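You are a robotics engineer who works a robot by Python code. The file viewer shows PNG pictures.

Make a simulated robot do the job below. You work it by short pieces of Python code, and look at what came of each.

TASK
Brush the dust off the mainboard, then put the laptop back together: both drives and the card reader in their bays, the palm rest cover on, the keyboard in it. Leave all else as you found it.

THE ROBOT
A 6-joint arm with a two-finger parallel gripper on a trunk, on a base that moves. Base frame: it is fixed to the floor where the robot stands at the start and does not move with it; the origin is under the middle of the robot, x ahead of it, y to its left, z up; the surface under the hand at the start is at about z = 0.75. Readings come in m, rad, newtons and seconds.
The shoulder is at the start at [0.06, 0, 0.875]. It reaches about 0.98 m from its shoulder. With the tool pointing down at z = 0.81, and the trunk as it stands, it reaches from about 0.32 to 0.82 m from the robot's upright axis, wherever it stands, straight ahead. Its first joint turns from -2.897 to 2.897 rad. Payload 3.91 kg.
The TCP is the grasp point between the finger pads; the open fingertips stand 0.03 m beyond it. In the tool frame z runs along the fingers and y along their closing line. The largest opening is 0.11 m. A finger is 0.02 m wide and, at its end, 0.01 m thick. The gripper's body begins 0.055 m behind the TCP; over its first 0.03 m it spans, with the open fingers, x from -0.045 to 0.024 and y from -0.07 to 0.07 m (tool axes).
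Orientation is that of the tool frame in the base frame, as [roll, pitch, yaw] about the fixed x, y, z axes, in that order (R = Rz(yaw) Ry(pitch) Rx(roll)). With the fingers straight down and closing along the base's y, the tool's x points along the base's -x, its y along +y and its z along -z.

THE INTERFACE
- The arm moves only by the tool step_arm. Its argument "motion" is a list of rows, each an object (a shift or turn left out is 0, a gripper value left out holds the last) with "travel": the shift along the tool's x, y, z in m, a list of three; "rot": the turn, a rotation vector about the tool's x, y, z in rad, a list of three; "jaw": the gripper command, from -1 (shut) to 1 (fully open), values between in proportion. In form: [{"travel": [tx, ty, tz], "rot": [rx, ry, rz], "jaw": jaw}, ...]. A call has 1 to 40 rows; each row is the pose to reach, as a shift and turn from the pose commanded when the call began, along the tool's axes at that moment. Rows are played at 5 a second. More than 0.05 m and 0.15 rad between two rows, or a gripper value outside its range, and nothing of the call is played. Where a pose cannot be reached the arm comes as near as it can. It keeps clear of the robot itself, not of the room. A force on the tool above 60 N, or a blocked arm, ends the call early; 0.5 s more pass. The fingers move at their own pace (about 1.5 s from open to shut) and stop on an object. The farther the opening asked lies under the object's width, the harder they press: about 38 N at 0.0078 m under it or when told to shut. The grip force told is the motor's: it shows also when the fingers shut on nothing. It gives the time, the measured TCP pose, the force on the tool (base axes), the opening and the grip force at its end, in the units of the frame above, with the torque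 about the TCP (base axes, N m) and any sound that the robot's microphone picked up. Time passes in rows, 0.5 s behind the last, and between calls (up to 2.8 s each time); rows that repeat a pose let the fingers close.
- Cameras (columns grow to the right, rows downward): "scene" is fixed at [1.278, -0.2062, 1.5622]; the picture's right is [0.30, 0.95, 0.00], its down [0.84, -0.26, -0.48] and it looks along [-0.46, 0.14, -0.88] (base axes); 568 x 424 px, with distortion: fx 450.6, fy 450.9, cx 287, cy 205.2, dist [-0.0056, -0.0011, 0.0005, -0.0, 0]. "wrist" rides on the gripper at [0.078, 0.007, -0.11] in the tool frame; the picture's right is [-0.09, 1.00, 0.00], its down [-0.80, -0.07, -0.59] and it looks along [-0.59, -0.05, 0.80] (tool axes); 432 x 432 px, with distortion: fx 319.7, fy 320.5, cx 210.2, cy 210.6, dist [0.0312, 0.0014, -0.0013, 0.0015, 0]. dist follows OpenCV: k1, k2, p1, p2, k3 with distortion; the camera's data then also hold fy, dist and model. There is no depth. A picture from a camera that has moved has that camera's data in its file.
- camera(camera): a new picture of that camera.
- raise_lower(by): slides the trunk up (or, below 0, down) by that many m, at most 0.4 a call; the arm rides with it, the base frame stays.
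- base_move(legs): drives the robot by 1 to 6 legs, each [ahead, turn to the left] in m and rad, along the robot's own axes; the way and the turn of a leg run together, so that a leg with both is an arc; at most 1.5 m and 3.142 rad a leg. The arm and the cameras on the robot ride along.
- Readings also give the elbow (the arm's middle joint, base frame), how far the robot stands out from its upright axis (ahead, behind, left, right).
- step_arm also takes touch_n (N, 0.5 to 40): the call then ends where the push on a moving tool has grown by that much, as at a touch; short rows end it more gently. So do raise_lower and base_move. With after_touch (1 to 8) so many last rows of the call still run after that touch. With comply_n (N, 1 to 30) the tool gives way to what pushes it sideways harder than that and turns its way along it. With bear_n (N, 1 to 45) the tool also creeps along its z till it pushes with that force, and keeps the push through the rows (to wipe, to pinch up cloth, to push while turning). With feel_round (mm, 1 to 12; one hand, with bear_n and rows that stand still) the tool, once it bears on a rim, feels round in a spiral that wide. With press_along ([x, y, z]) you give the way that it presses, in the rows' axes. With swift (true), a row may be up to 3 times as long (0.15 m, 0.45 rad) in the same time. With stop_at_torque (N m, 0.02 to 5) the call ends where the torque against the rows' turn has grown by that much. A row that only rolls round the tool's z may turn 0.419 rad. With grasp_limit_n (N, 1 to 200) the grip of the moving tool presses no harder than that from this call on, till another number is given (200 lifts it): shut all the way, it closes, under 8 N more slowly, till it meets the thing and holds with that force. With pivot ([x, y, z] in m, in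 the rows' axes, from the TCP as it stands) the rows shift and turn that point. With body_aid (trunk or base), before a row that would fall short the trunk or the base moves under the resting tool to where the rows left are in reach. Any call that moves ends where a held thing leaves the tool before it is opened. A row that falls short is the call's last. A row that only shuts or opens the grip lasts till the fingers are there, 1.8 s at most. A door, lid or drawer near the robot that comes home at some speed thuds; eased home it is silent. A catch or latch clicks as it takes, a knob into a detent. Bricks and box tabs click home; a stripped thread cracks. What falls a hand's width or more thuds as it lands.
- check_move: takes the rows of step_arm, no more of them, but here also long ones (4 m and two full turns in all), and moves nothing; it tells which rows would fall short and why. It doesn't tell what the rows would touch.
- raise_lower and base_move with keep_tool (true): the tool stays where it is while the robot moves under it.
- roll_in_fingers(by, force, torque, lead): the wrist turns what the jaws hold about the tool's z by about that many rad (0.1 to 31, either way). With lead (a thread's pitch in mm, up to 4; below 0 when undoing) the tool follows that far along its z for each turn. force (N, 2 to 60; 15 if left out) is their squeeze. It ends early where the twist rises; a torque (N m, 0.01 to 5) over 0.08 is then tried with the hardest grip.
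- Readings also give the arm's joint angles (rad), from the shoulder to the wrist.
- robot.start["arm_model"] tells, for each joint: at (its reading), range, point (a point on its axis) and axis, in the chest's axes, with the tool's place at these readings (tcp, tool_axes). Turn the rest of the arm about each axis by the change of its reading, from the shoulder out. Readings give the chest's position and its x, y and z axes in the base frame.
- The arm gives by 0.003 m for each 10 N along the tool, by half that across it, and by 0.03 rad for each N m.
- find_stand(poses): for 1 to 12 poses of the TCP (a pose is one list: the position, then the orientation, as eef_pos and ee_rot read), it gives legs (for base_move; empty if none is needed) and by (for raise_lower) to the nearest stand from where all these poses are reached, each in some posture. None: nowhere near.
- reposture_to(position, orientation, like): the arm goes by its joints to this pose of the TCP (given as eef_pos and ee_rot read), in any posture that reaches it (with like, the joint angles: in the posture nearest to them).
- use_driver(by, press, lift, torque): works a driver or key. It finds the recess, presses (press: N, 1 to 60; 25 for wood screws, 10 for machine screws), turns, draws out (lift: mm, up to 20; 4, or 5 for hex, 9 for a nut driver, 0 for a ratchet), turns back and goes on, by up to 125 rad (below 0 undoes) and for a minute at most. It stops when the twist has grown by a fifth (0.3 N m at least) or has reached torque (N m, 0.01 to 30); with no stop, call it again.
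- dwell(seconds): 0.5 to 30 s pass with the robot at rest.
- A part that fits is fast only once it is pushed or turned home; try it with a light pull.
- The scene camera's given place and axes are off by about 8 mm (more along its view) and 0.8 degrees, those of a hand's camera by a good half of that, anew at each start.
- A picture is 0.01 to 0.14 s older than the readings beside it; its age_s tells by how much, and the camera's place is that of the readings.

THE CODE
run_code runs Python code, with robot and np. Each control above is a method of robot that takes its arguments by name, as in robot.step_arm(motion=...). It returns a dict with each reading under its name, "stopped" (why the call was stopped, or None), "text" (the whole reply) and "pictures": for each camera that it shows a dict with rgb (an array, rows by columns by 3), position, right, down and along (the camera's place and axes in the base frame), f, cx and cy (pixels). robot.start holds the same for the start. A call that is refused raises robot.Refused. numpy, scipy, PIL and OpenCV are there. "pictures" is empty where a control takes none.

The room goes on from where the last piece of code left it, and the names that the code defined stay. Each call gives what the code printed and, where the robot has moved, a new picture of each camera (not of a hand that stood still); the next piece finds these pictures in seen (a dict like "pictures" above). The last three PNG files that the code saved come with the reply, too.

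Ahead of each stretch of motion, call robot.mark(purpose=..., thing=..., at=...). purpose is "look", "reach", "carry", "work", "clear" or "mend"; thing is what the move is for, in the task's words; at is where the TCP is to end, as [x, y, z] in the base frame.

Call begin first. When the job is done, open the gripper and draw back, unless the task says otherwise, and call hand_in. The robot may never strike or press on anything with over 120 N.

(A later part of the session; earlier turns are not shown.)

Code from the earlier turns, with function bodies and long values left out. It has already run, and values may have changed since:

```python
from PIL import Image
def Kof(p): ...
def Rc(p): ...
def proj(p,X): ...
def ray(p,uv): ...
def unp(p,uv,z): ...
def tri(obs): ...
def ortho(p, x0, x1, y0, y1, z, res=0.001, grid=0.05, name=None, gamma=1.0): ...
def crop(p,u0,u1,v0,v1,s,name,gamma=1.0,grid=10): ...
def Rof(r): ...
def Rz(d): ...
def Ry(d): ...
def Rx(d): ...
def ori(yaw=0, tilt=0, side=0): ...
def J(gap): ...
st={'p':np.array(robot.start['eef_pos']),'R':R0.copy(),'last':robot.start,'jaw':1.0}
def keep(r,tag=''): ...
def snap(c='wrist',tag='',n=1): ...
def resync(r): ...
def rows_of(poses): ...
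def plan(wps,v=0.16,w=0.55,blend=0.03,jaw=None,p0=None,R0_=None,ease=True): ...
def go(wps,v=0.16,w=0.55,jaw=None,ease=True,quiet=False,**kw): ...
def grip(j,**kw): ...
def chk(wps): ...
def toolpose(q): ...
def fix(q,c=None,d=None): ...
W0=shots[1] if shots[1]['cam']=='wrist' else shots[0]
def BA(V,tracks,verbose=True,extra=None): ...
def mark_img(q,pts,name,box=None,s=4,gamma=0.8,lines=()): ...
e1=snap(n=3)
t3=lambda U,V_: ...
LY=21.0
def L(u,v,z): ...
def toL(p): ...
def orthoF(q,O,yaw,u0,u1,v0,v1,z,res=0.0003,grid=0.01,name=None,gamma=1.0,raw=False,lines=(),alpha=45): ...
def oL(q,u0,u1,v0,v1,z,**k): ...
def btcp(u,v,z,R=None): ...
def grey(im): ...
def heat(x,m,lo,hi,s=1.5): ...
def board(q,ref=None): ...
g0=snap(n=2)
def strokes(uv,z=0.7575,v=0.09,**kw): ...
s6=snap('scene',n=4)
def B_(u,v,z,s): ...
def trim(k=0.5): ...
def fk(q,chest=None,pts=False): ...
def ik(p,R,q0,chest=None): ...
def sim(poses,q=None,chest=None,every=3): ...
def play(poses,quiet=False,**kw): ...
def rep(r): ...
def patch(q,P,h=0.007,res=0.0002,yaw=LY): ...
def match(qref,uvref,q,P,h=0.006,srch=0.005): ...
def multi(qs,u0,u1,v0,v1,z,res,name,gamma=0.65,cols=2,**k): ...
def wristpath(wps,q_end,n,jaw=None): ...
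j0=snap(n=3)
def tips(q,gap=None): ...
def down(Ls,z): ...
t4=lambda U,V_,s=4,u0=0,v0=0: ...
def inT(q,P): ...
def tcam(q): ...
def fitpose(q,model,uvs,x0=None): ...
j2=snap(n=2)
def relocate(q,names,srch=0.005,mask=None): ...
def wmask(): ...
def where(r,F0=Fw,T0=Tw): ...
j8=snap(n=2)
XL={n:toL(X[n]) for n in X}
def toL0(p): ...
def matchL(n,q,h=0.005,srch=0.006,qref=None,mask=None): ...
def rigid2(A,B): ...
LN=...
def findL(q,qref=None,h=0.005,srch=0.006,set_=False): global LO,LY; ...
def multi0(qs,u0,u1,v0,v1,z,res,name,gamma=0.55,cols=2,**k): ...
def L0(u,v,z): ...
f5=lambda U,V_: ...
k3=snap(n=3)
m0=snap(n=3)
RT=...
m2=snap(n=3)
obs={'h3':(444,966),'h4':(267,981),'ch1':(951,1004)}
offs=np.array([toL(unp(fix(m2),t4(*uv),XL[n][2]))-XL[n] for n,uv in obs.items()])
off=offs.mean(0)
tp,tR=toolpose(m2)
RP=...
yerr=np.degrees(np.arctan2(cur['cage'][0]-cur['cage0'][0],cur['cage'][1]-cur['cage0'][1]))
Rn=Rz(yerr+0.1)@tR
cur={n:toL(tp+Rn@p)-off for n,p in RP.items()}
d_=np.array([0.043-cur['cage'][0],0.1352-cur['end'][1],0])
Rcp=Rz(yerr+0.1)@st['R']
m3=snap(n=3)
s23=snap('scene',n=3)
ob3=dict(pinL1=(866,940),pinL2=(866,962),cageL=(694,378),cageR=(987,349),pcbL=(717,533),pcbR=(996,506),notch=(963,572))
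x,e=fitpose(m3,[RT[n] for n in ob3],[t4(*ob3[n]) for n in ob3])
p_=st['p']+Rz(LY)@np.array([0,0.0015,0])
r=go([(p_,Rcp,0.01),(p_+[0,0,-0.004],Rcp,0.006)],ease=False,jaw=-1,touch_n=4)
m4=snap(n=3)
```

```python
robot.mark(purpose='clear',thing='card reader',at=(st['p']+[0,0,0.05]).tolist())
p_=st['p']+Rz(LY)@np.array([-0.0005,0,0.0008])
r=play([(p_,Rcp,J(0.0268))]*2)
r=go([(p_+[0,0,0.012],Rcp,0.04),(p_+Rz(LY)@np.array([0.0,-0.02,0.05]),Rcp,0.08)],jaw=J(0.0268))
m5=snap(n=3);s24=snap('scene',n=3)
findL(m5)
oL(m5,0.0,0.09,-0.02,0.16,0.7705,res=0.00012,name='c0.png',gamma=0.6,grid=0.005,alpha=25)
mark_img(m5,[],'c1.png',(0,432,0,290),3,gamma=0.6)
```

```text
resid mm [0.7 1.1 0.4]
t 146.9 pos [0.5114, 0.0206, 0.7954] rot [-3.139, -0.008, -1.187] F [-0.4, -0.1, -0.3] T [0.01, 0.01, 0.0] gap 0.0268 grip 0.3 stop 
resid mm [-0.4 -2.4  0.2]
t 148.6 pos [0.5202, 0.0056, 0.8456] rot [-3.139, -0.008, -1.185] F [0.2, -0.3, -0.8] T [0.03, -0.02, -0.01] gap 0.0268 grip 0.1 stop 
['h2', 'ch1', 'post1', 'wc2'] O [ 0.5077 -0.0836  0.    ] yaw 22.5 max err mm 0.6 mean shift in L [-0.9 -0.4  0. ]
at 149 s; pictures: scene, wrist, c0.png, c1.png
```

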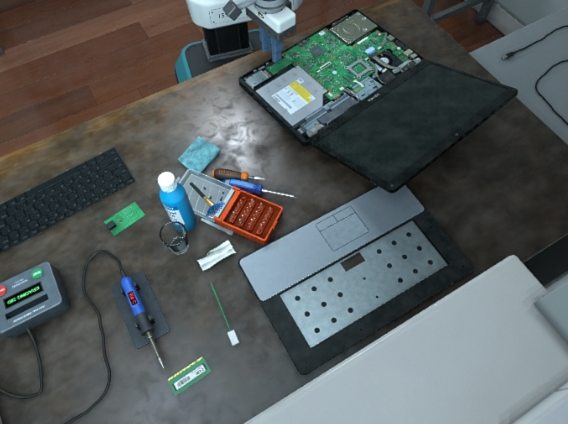

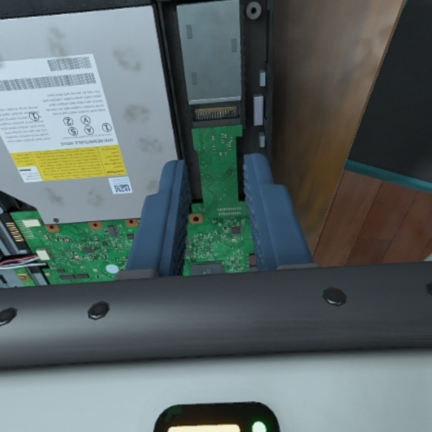

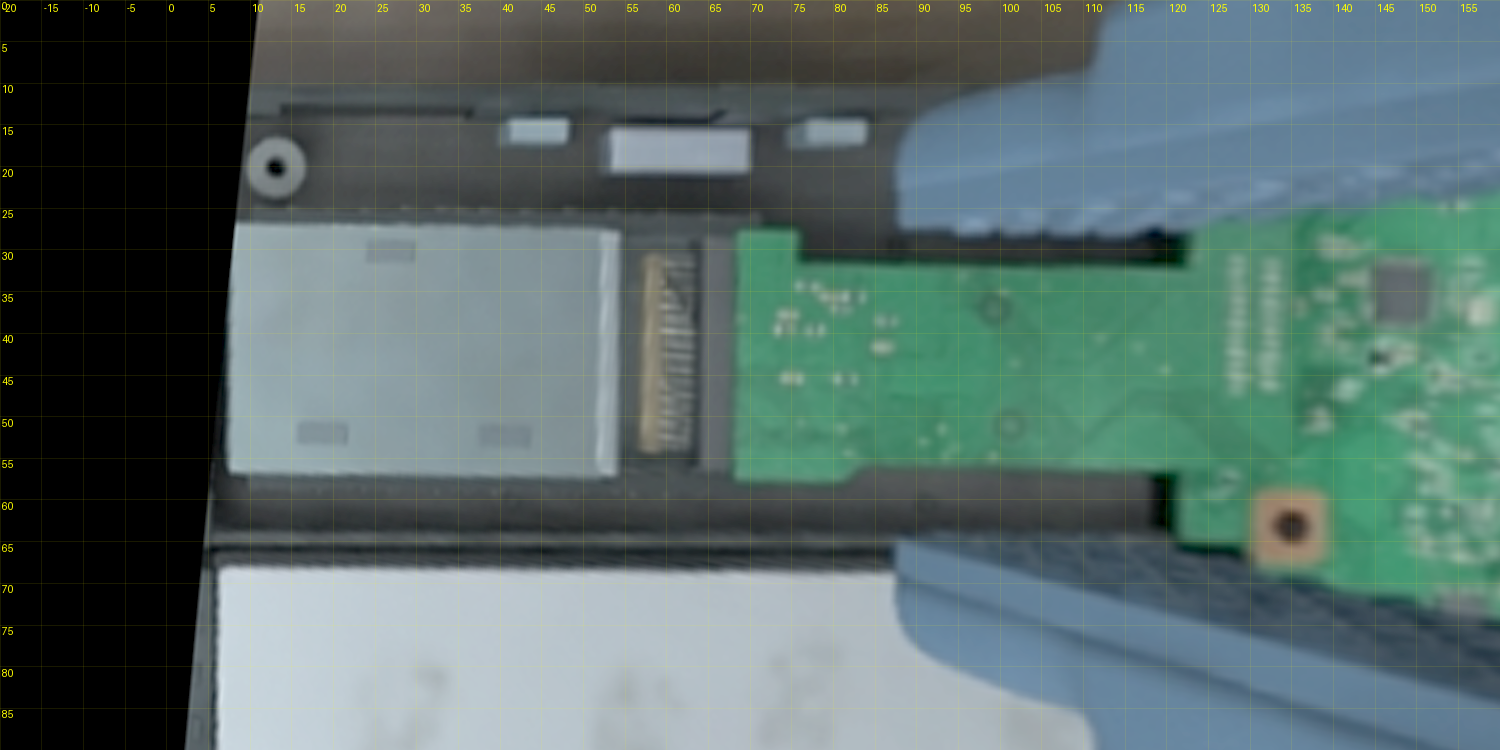

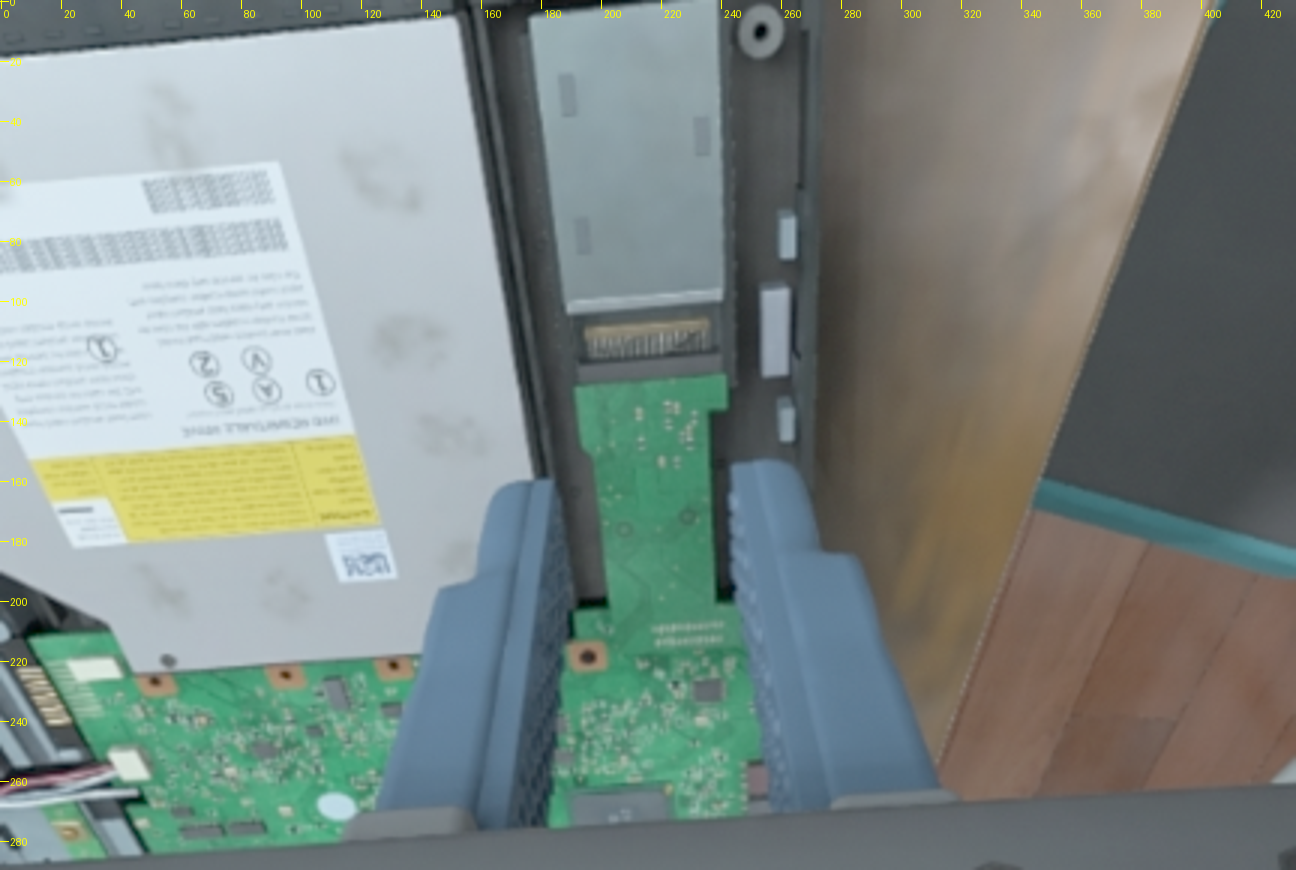

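```python
findL(s24,qref=s6,h=0.009,srch=0.008,set_=True)
Rq=ori(LY+90)
robot.mark(purpose='work',thing='hard drive',at=L(0.06,0.322,0.794).tolist())
r=go([(L(0.06,0.30,0.825),Rq,0.16),(L(0.06,0.322,0.802),Rq,0.06)],jaw=J(0.012))
r=go([(L(0.06,0.322,0.789),Rq)],v=0.012,ease=False,touch_n=10)
print(toL(r['eef_pos']))
```

```text
['h6', 'h7', 'h8', 'h9', 'h10', 'osq', 'ch2', 'ch3', 'circ', 'cpu1', 'cpu2', 'cpu3', 'blue', 'wc', 'wc2', 'wc3', 'fanw'] O [ 0.5088 -0.0829  0.    ] yaw 22.6 max err mm 0.8 mean shift in L [ 0.  -0.1  0. ]
resid mm [0.2 0.6 1.4]
t 151.3 pos [0.4403, 0.2368, 0.8006] rot [3.137, -0.008, -1.177] F [-0.2, 0.0, 0.2] T [0.02, 0.02, 0.01] gap 0.0119 grip 0.0 stop 
t 153.0 pos [0.4405, 0.2374, 0.7972] rot [-3.141, -0.005, -1.178] F [0.7, -0.1, 1.3] T [0.02, -0.02, -0.02] gap 0.0119 grip 0.1 stop stopped in row 6: the force on the tool changed by as much a
[0.0600286  0.32197772 0.7972    ]
at 153 s; pictures: scene, wrist
```

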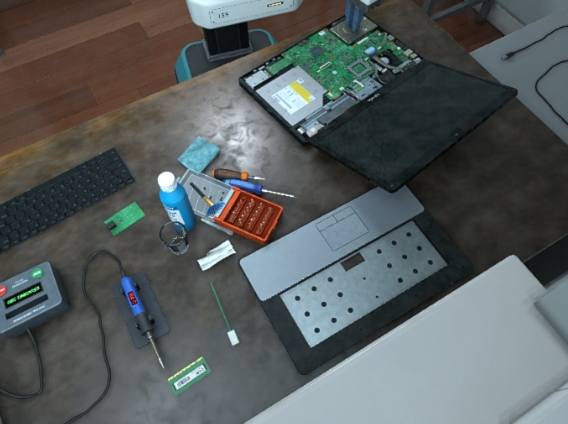

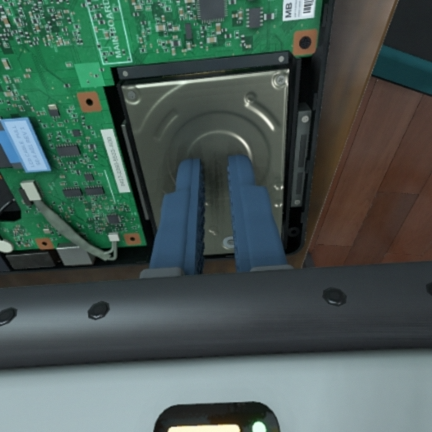

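```python
n0=snap(n=3)
p_=st['p'].copy();dv=Rz(LY)@np.array([0,-1,0])
r=play([(p_+[0,0,-0.002],Rq,None),(p_+[0,0,-0.004],Rq,None),(p_+[0,0,-0.004],Rq,None)]+[(p_+[0,0,-0.004]+dv*k*0.001,Rq,None) for k in(1,2,3,3,3)])
print(Rz(LY).T@np.array(r['mean force']))
n1=snap(n=3)
A_=crop(n0,100,320,30,130,6,'c0.png',gamma=0.55);B_im=crop(n1,100,320,30,130,6,'c0.png',gamma=0.55)
Image.fromarray(np.vstack([A_,B_im])).save('c0.png')
```

```text
resid mm [ 1.  -1.4 -5.9]
t 154.6 pos [0.4407, 0.236, 0.7991] rot [3.142, 0.009, -1.178] F [-1.0, 4.1, 9.9] T [0.03, 0.05, 0.0] gap 0.0116 grip 0.0 stop 
    ['mean force: [-1.4, 3.45, 10.65]']
[ 0.03309339  3.72309076 10.65      ]
at 155 s; pictures: scene, wrist, c0.png
```

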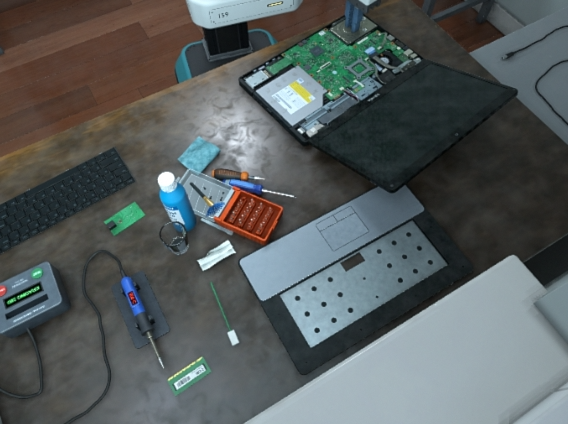

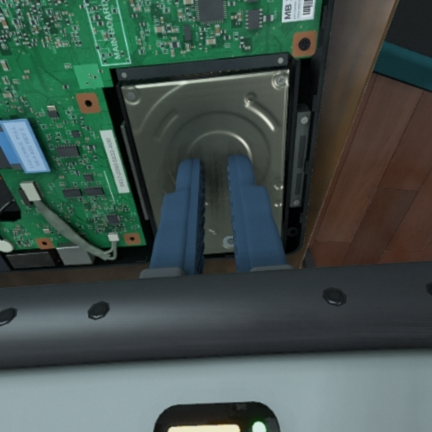

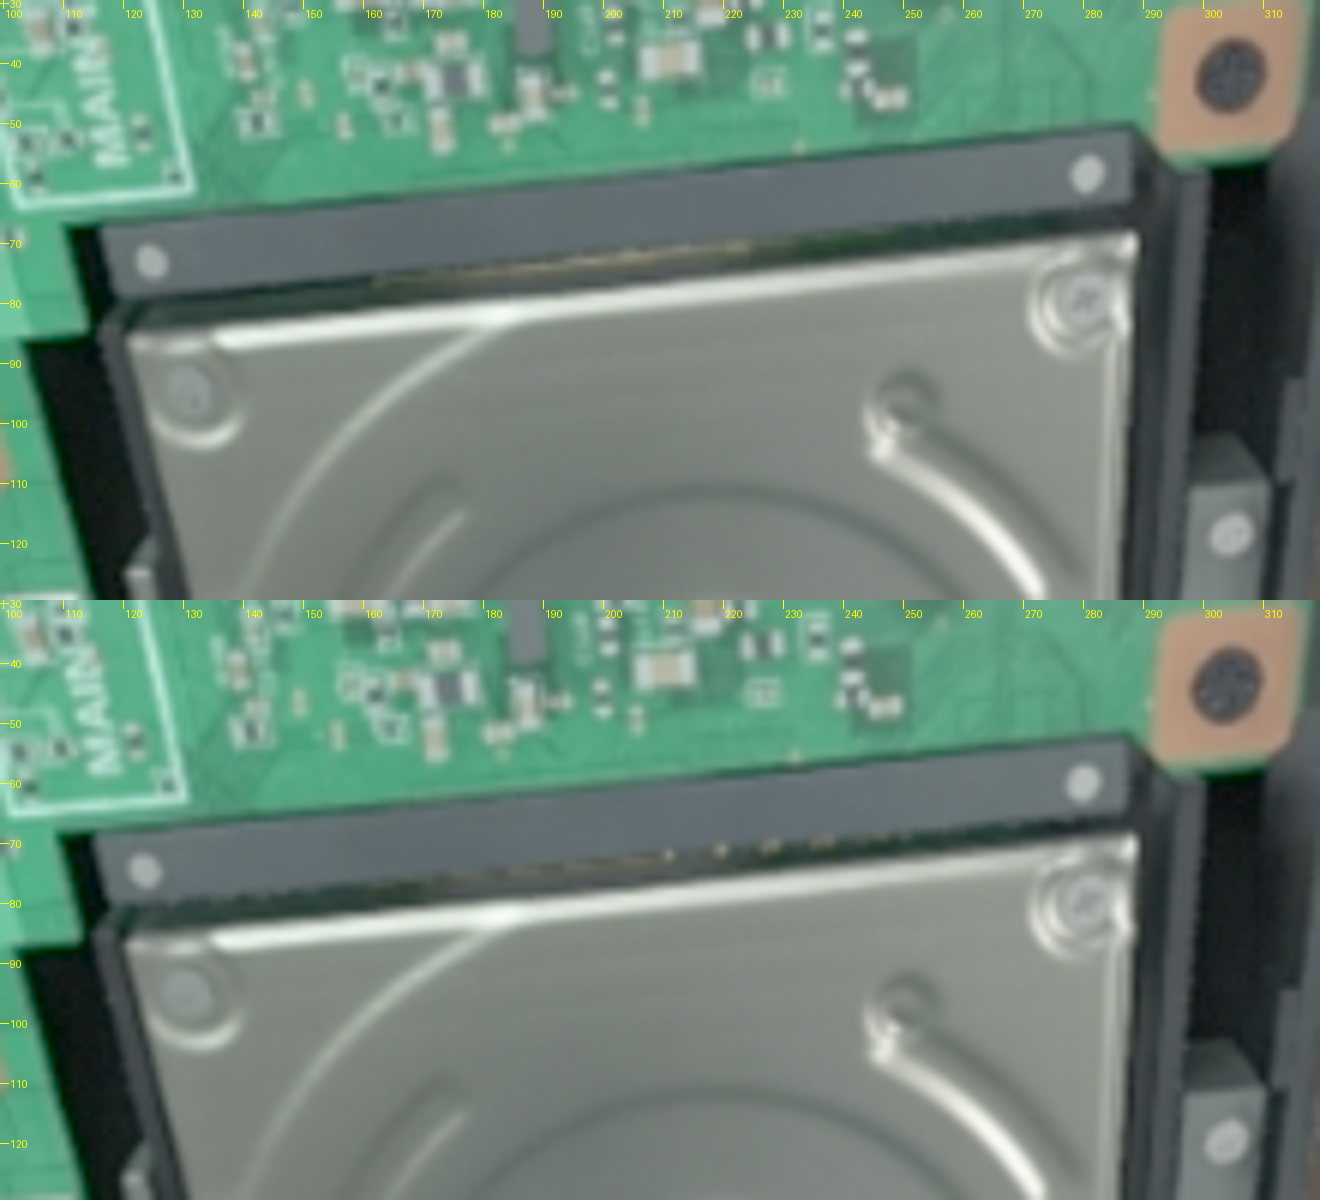

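```python
r=play([(p_+[0,0,-0.004]+dv*k*0.001,Rq,None) for k in(4,5,6,6,6)])
print(Rz(LY).T@np.array(r['mean force']))
n2=snap(n=3)
A_=crop(n1,100,320,30,130,6,'c0.png',gamma=0.55);B_im=crop(n2,100,320,30,130,6,'c0.png',gamma=0.55)
Image.fromarray(np.vstack([A_,B_im])).save('c0.png')
```

```text
resid mm [ 2.5 -1.7 -3. ]
t 155.7 pos [0.4403, 0.2336, 0.7962] rot [-3.141, 0.012, -1.18] F [-2.9, 7.1, 11.5] T [0.06, 0.08, 0.03] gap 0.0116 grip 0.1 stop 
    ['mean force: [-2.52, 6.39, 12.11]']
[ 0.12873094  6.86774551 12.11      ]
at 156 s; pictures: scene, wrist, c0.png
```

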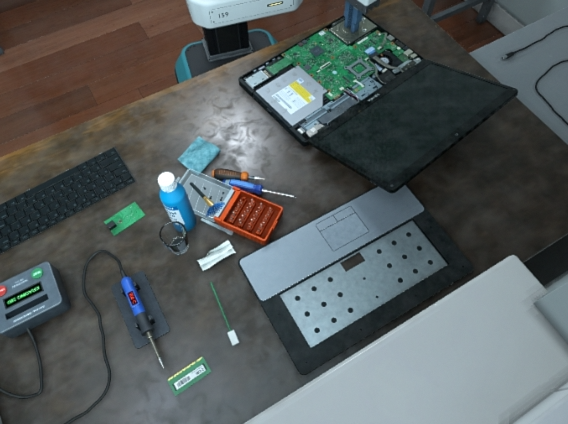

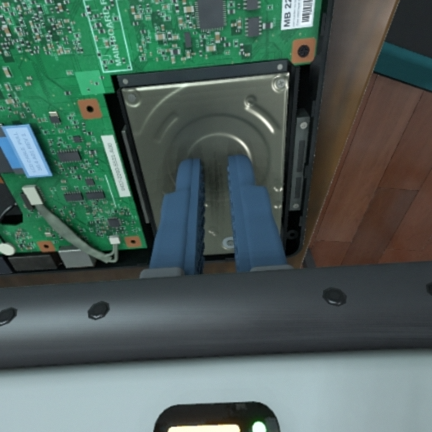

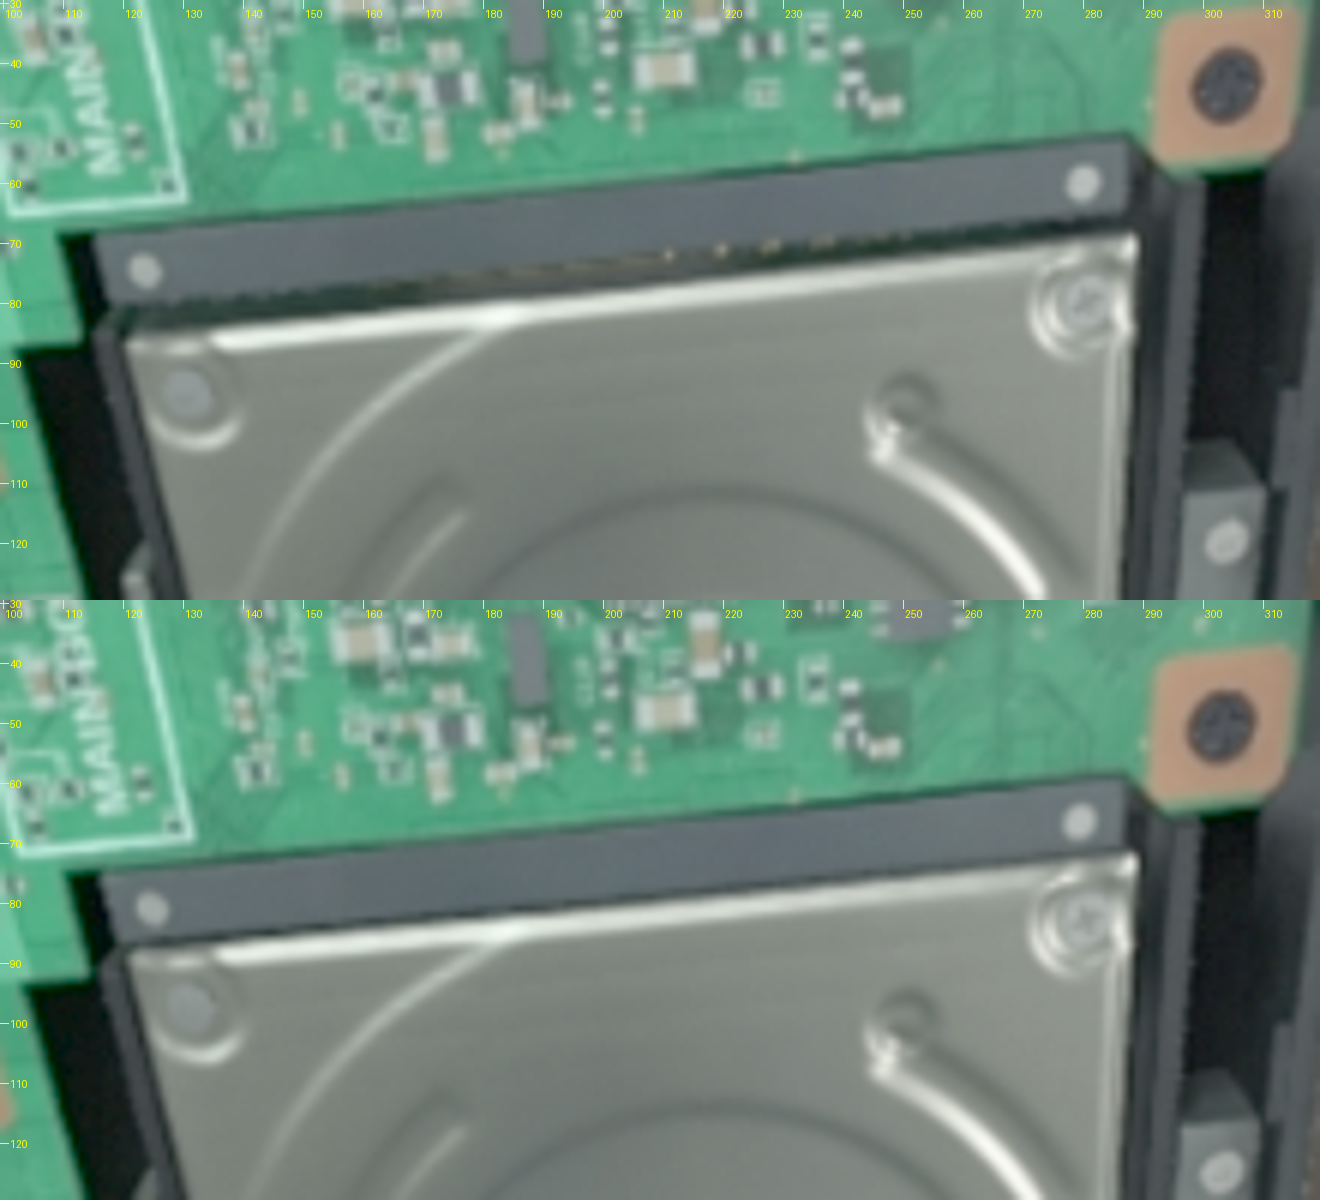

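```python
robot.mark(purpose='clear',thing='hard drive',at=(p_+[0.02,-0.03,0.07]).tolist())
resync(st['last'])
r=go([(st['p']+[0,0,0.015],Rq,0.05),(p_+[0.04,-0.05,0.075],ori(100),0.12)],jaw=J(0.012))
s25=snap('scene',n=8)
findL(s25,qref=s6,h=0.009,srch=0.008,set_=True)
CO=np.array([0.95,-0.19,0]);CYW=11.5
orthoF(s25,CO,CYW,-0.03,0.28,-0.03,0.42,0.755,res=0.00028,name='c0.png',gamma=0.6,alpha=30)
crop(s25,230,480,170,385,7,'c1.png',gamma=0.6)
orthoF(s25,[0,0],0,0.58,0.86,-0.68,-0.32,0.754,res=0.00028,name='c2.png',gamma=0.6,alpha=30)
```

```text
resid mm [-0.9  2.7  2.1]
t 157.8 pos [0.4814, 0.1847, 0.8701] rot [3.139, -0.007, -1.39] F [-0.2, 0.6, -0.4] T [-0.02, -0.01, 0.01] gap 0.0115 grip 0.0 stop 
['h1', 'h6', 'h7', 'h8', 'h9', 'h10', 'osq', 'ch2', 'ch3', 'circ', 'cpu1', 'cpu2', 'cpu3', 'post2', 'blue', 'wc', 'wc2', 'wc3', 'fanw'] O [ 0.5083 -0.0829  0.    ] yaw 22.51 max err mm 0.8 mean shift in L [-0.1  0.   0. ]
at 158 s; pictures: scene, wrist, c0.png, c1.png, c2.png
```

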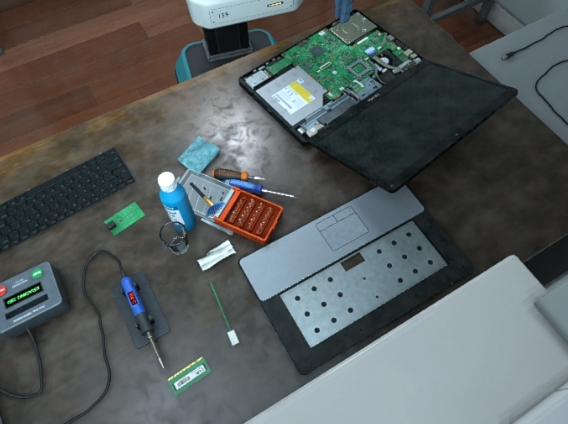

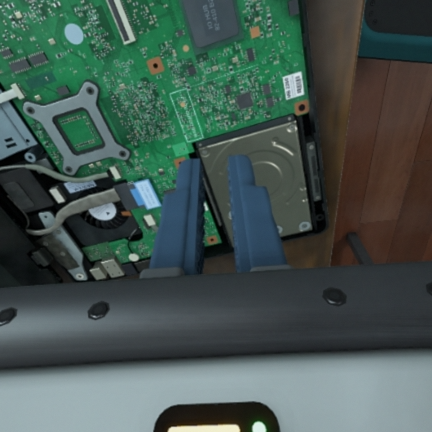

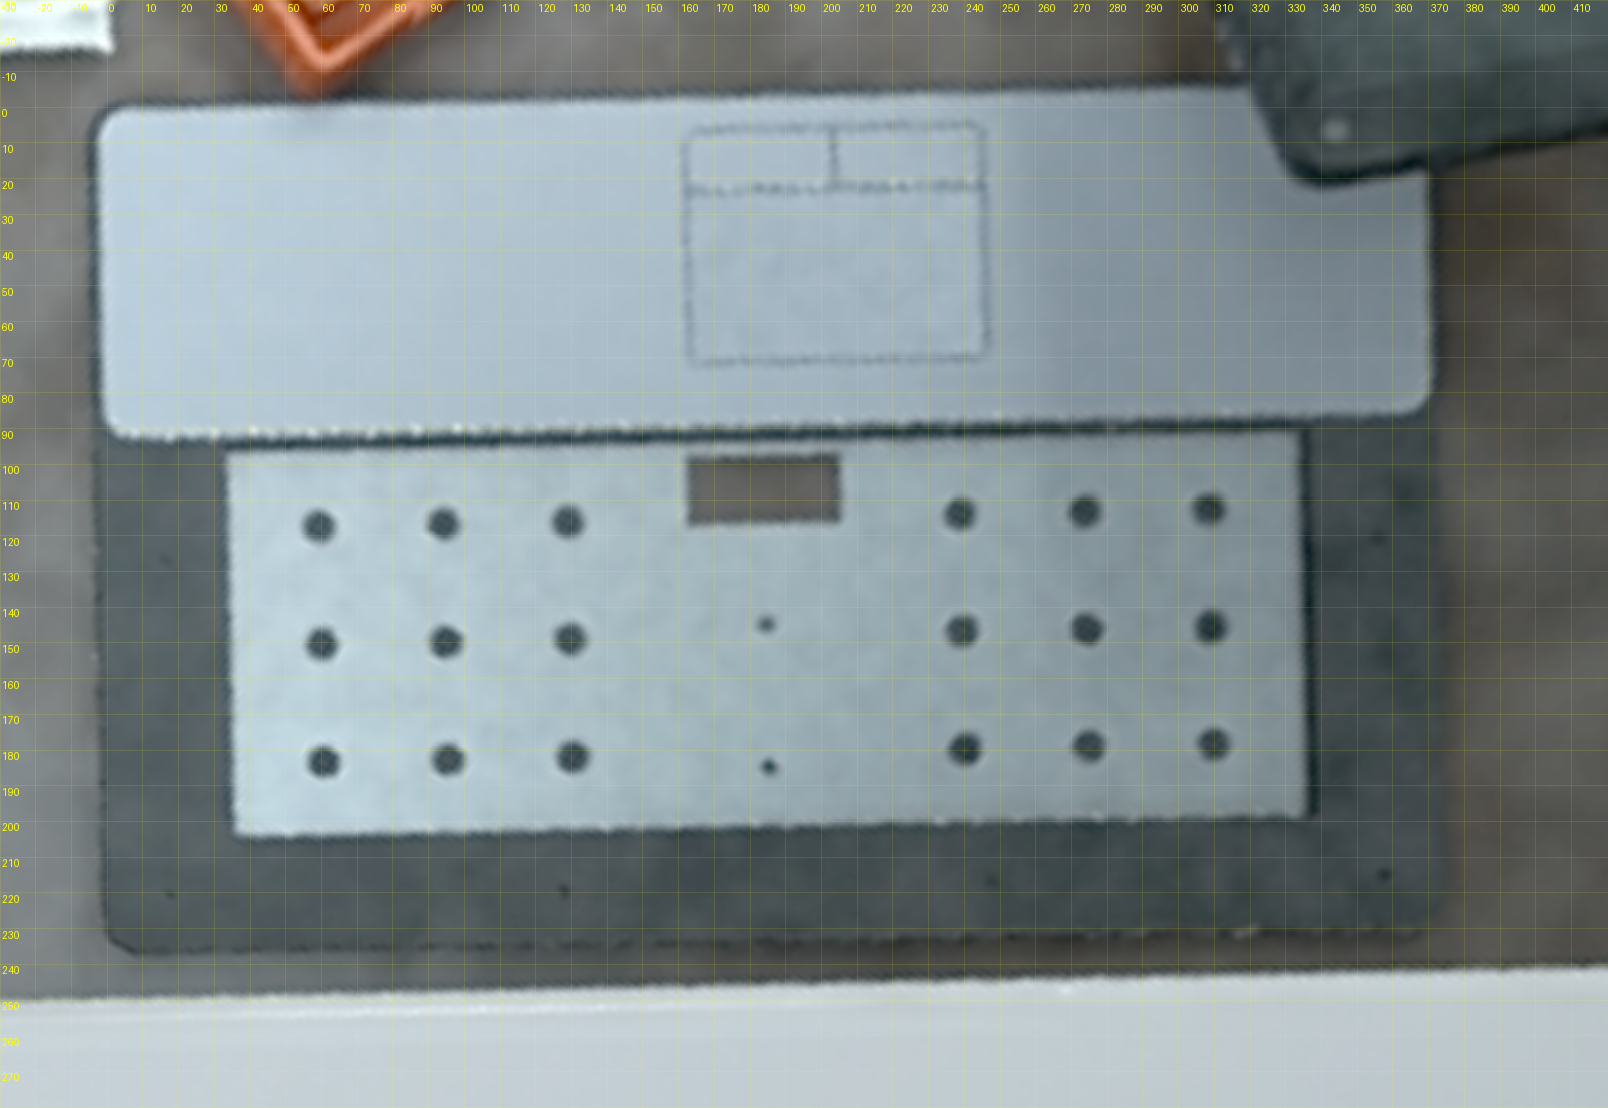

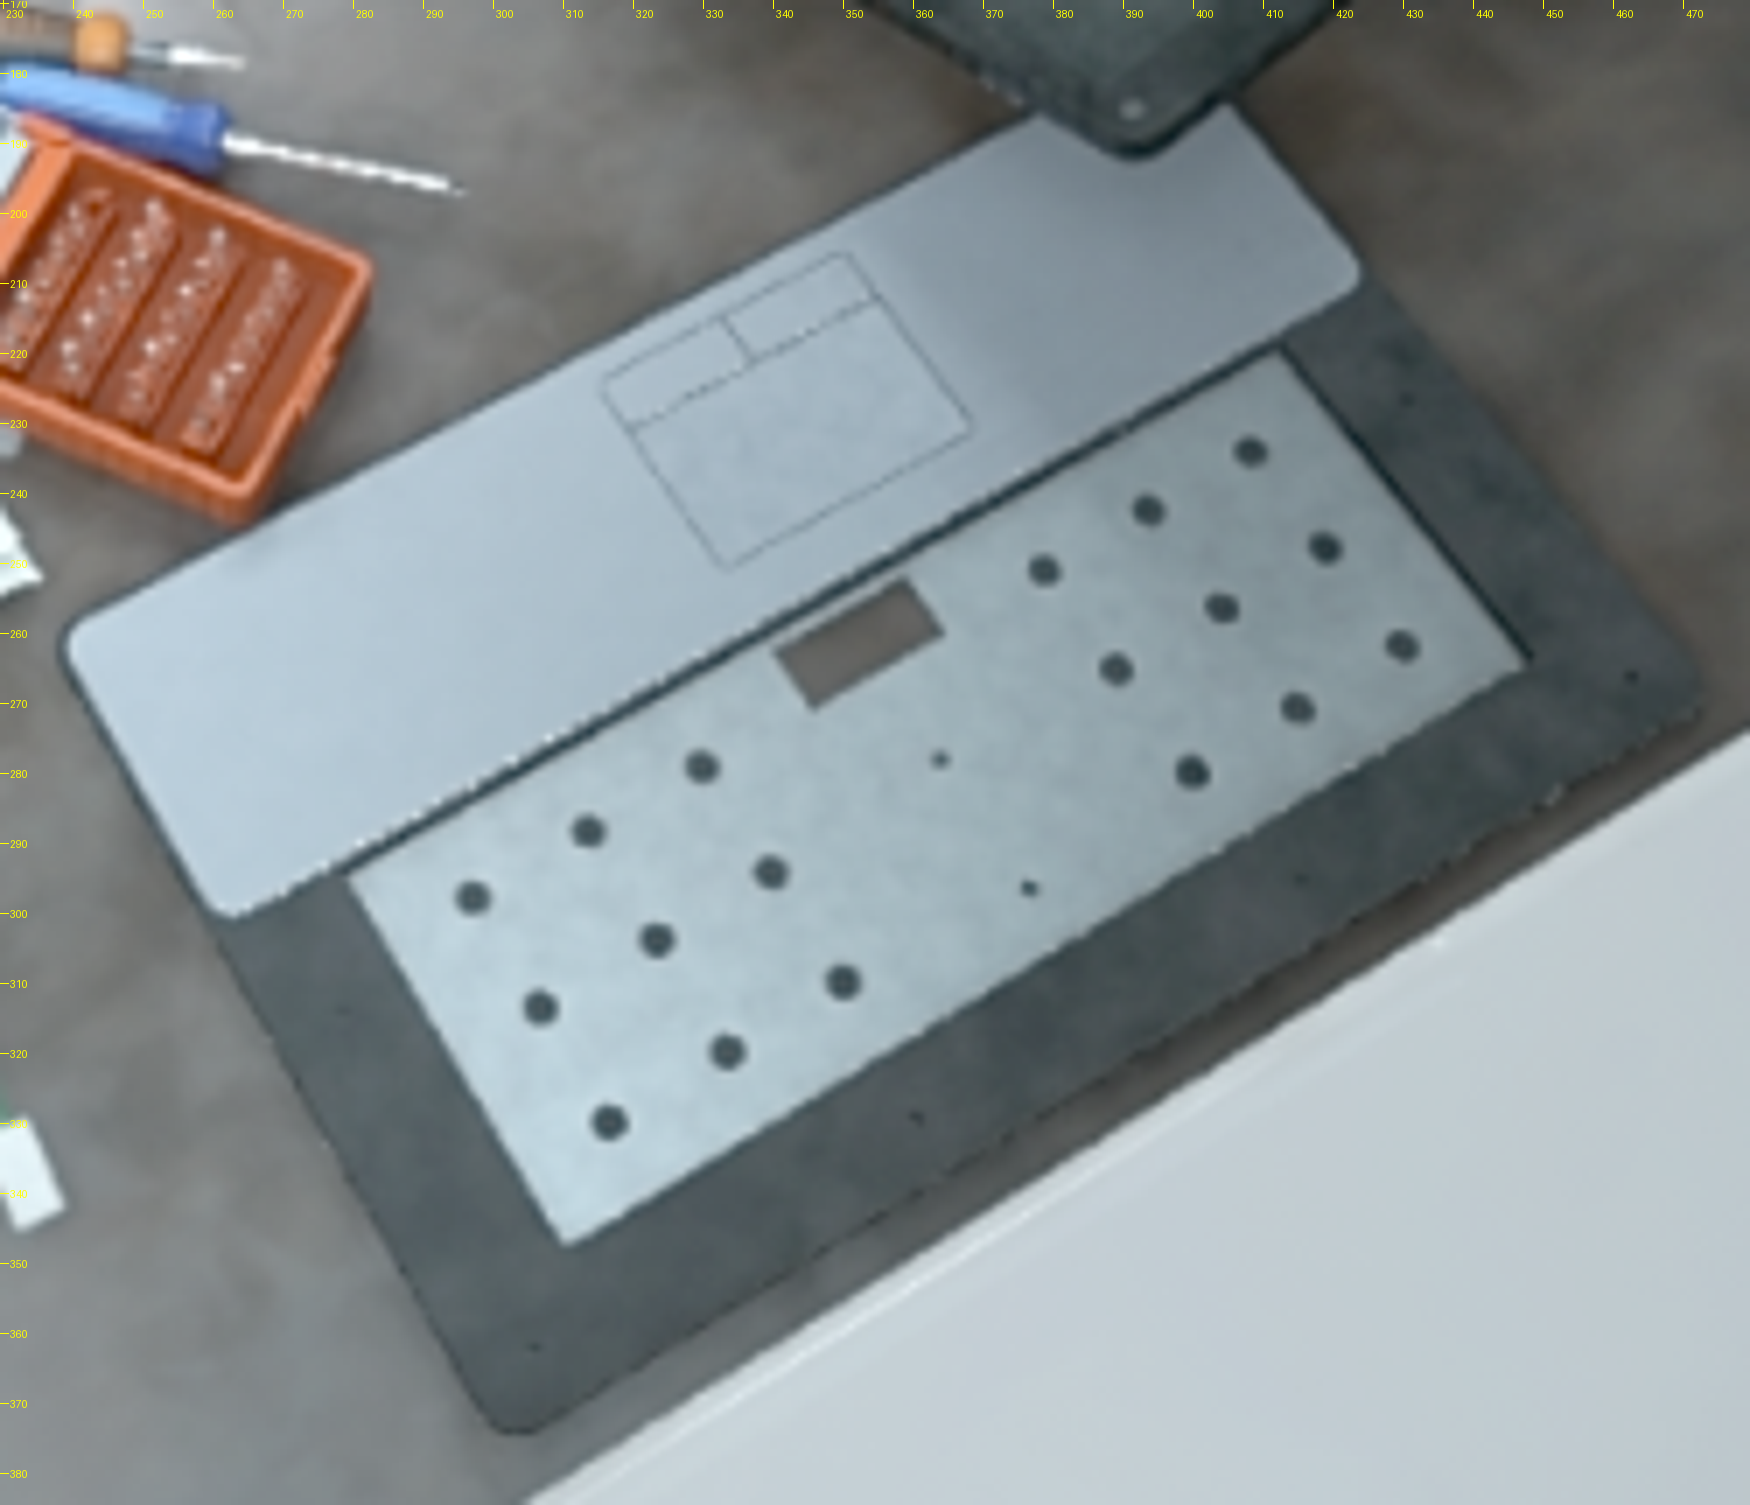

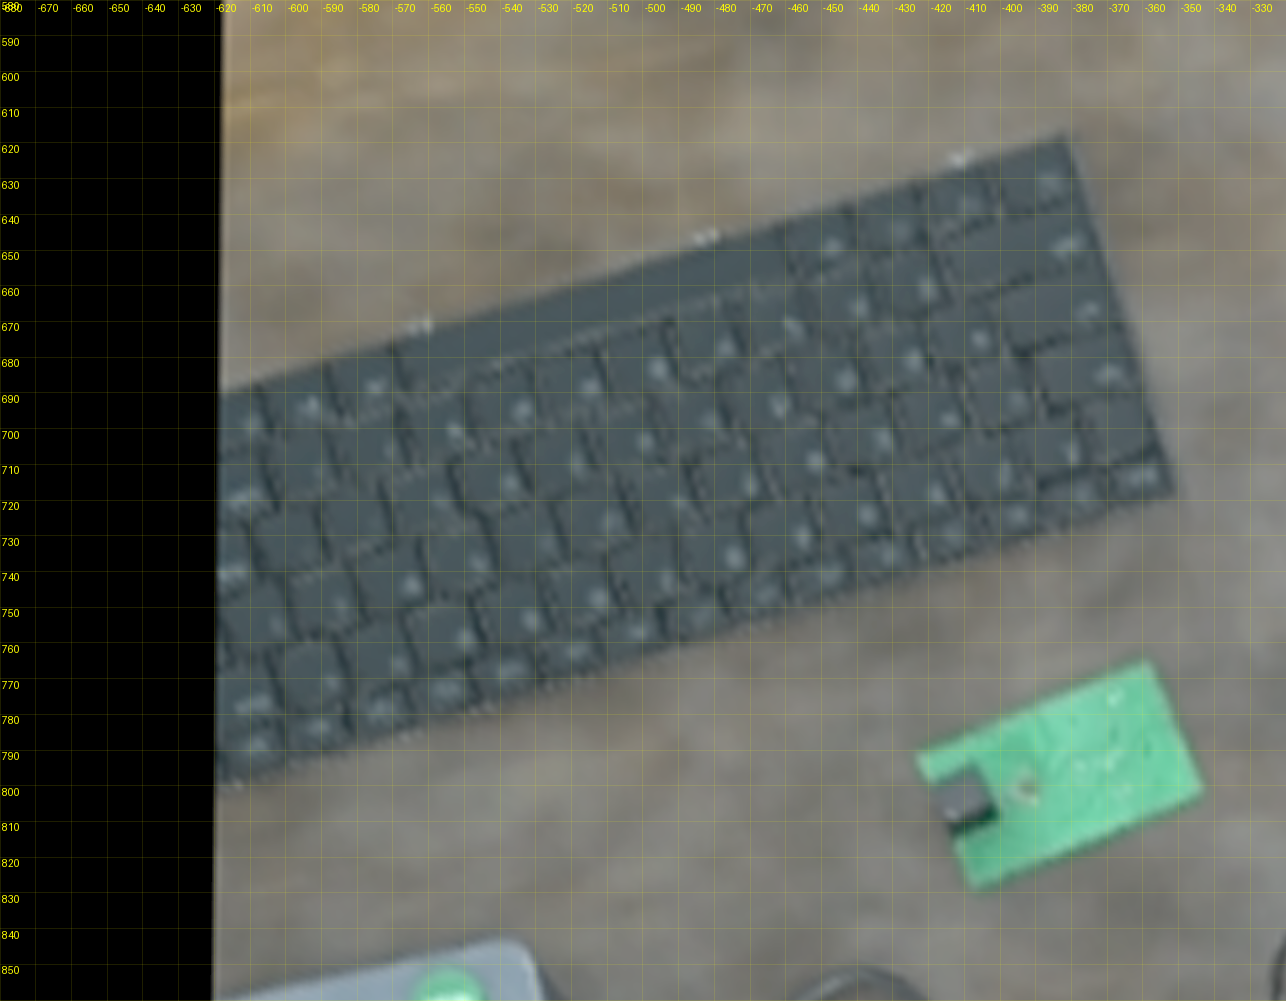

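```python
sc=fix(s25)
def hit(q,uv,n,c):
    d=ray(q,uv)[0];o=q['position'];return o+d*(c-n@o)/(n@d)
ev=Rz(LY)@np.array([0,1,0])
for uv,v in[((391,191.5),0.003),((517.5,92),0.373),((345,166),-0.003),((470,74),0.377)]:
    P_=hit(sc,uv,ev,ev@L(0,v,0));print(np.round(P_,3),np.round(toL(P_),3))
for nm,uv in[('chest front low L',(205,27)),('chest front low R',(290,10)),('col base L',(209,60)),('col base R',(252,51))]:
    print(nm,[np.round(unp(sc,uv,z),3).tolist() for z in(0.25,0.45,0.55,0.65)])
ims=[]
for q in(W0,g0,j0,j2,k3,m0):
    ims.append(np.array(orthoF(q,[0,0],0,-0.1,0.9,-0.7,0.5,0.0,res=0.0023,grid=0.1,gamma=0.6)))
Image.fromarray(np.vstack([np.hstack(ims[:3]),np.hstack(ims[3:])])).save('c0.png')
crop(s25,150,330,0,110,8,'c1.png',gamma=0.7)
for poses in ([[0.955,0.0,0.785,3.1416,0,-2.925],[0.98,-0.10,0.95,3.1416,0,-2.925],[0.49,0.115,0.80,3.1416,0,-2.75],[0.705,-0.51,0.78,3.1416,0,-2.85]],):
    print(robot.find_stand(poses=poses)['text'])
```

```text
[0.946 0.102 0.849] [0.475 0.003 0.849]
[0.807 0.445 0.846] [0.478 0.373 0.846]
[0.849 0.055 0.813] [ 0.368 -0.003  0.813]
[0.704 0.406 0.809] [0.368 0.377 0.809]
chest front low L [[-0.301, -0.059, 0.25], [-0.058, -0.08, 0.45], [0.064, -0.091, 0.55], [0.185, -0.101, 0.65]]
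chest front low R [[-0.293, 0.31, 0.25], [-0.051, 0.232, 0.45], [0.07, 0.193, 0.55], [0.191, 0.154, 0.65]]
col base L [[-0.111, -0.085, 0.25], [0.103, -0.102, 0.45], [0.21, -0.111, 0.55], [0.317, -0.119, 0.65]]
col base R [[-0.107, 0.09, 0.25], [0.107, 0.046, 0.45], [0.213, 0.024, 0.55], [0.32, 0.002, 0.65]]
legs: [[0.0, -0.464], [0.3354, 0.0], [0.0, 0.464]]
by: 0.2
at 158 s; pictures: scene, wrist, c0.png, c1.png
```

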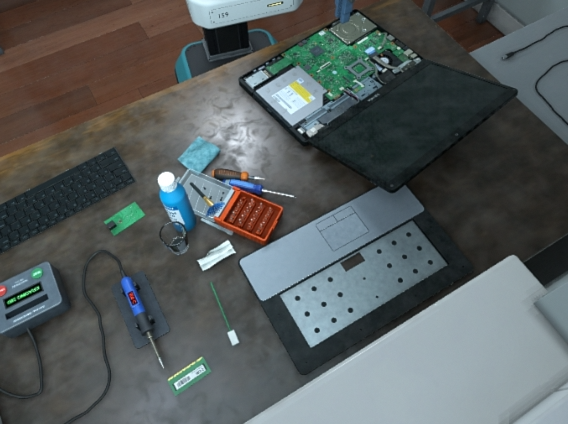

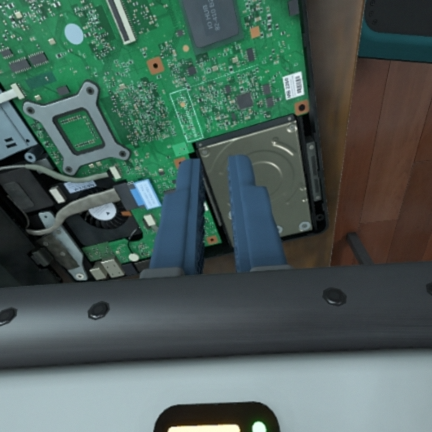

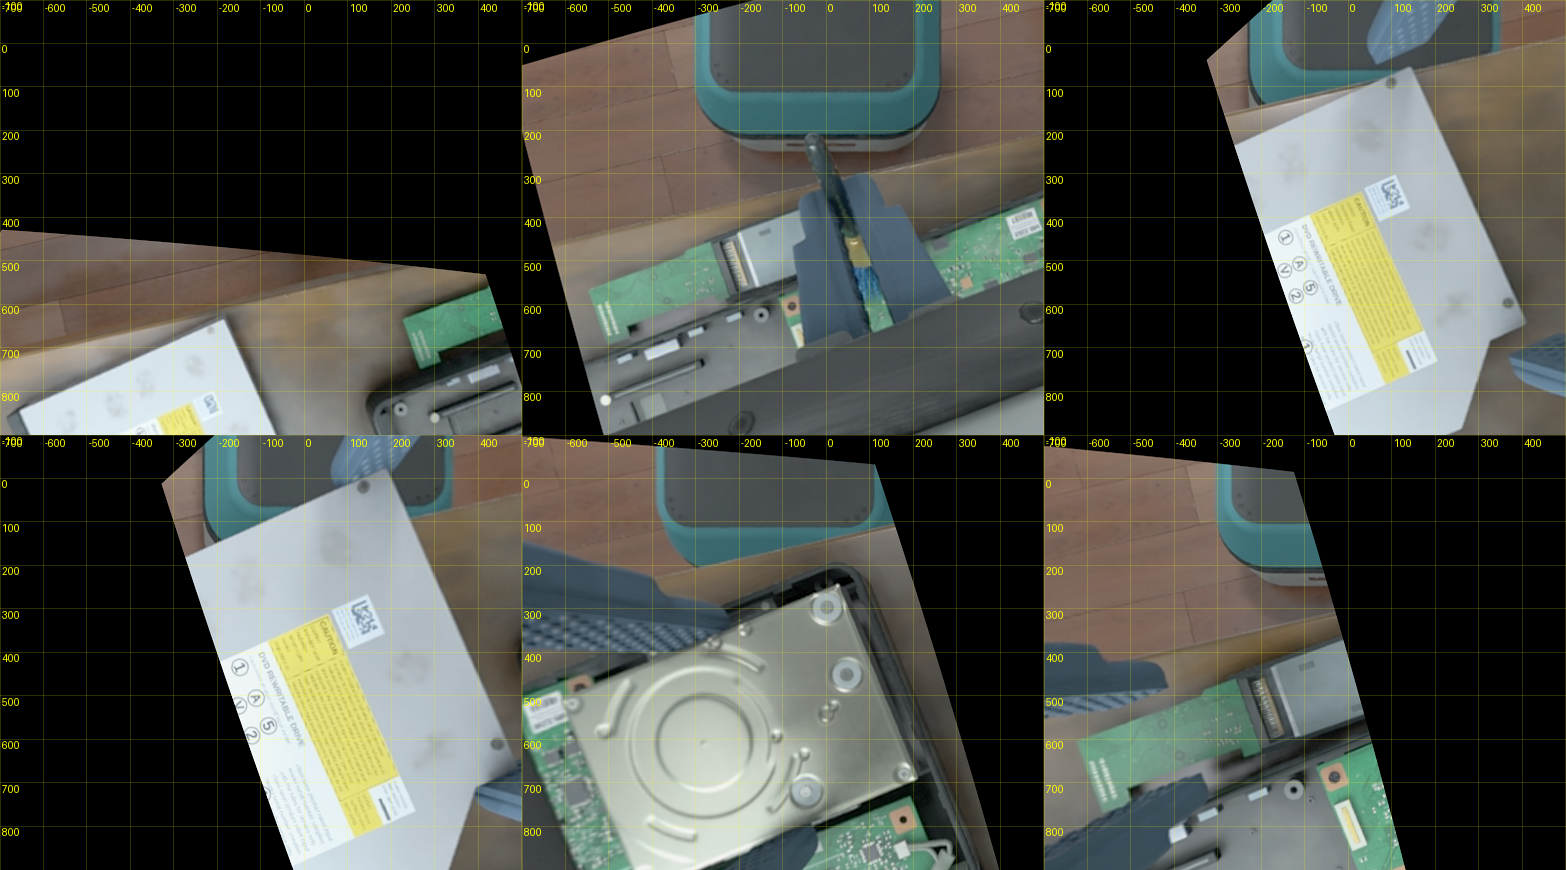

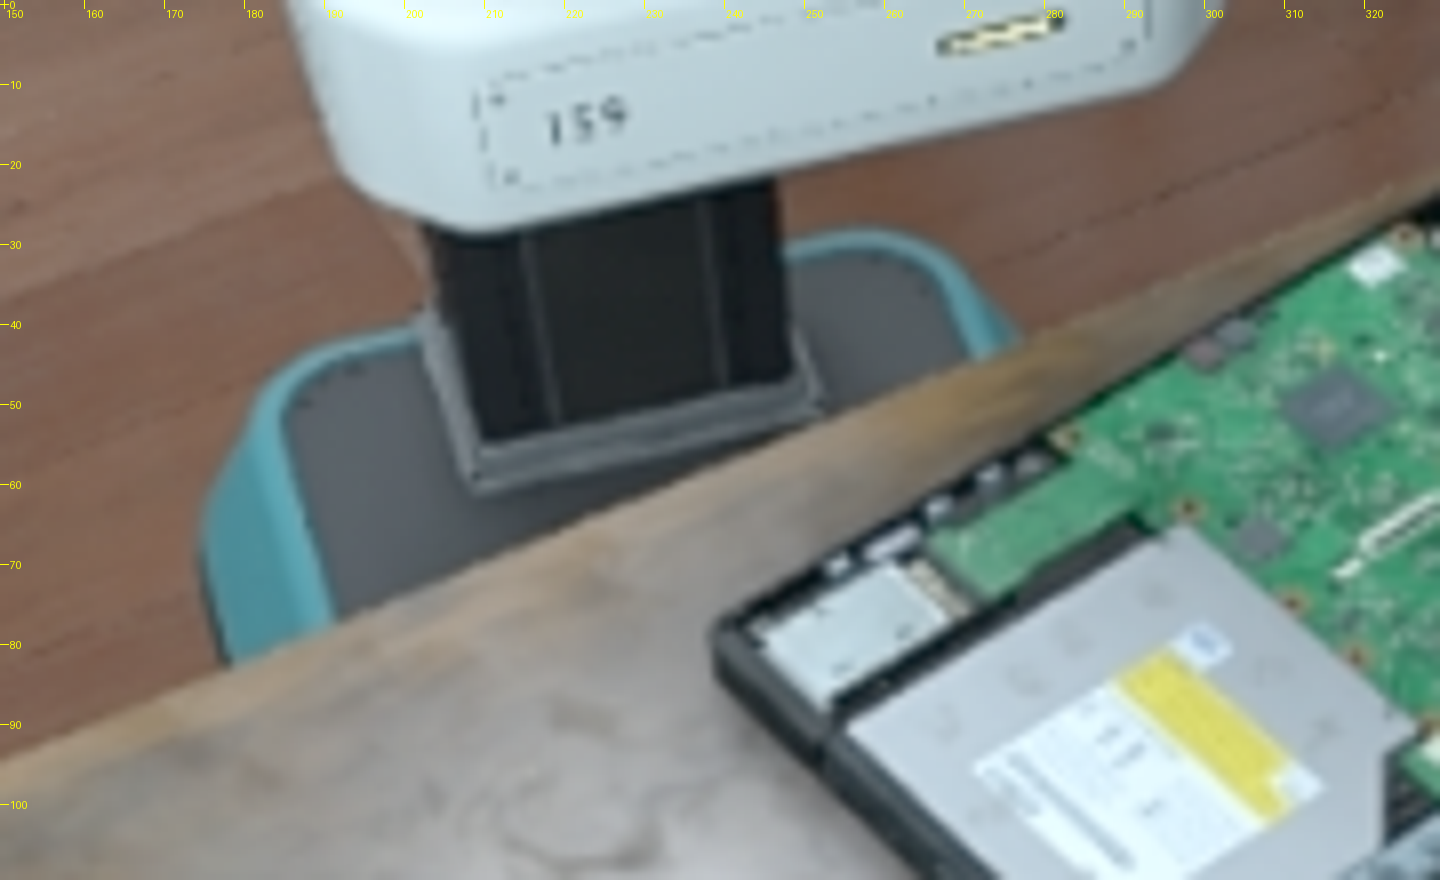

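```python
robot.mark(purpose='reach',thing='palm rest cover and the displaced tools',at=[0.68,0.03,0.87])
b0=st['last']['robot x, y, heading']
r=robot.base_move(legs=[[0,-0.75]]);rep(r);print(r['robot x, y, heading'],r['stands out'],r['chest position']);resync(r)
s26=snap('scene',n=2)
A_=crop(s25,150,330,0,70,8,'c1.png',gamma=0.9);B_im=crop(s26,150,330,0,70,8,'c1.png',gamma=0.9)
Image.fromarray(np.vstack([A_,B_im])).save('c1.png')
```

```text
t 160.4 pos [0.4962, -0.1711, 0.8687] rot [3.138, -0.009, -2.118] F [-0.9, 0.9, 0.4] T [0.01, -0.01, 0.01] gap 0.0115 grip 0.0 stop 
[0.0126, 0.0151, -0.725] [0.542, 0.26, 0.263, 0.263] [0.0135, 0.012, 0.8748]
at 160 s; pictures: scene, wrist, c1.png
```

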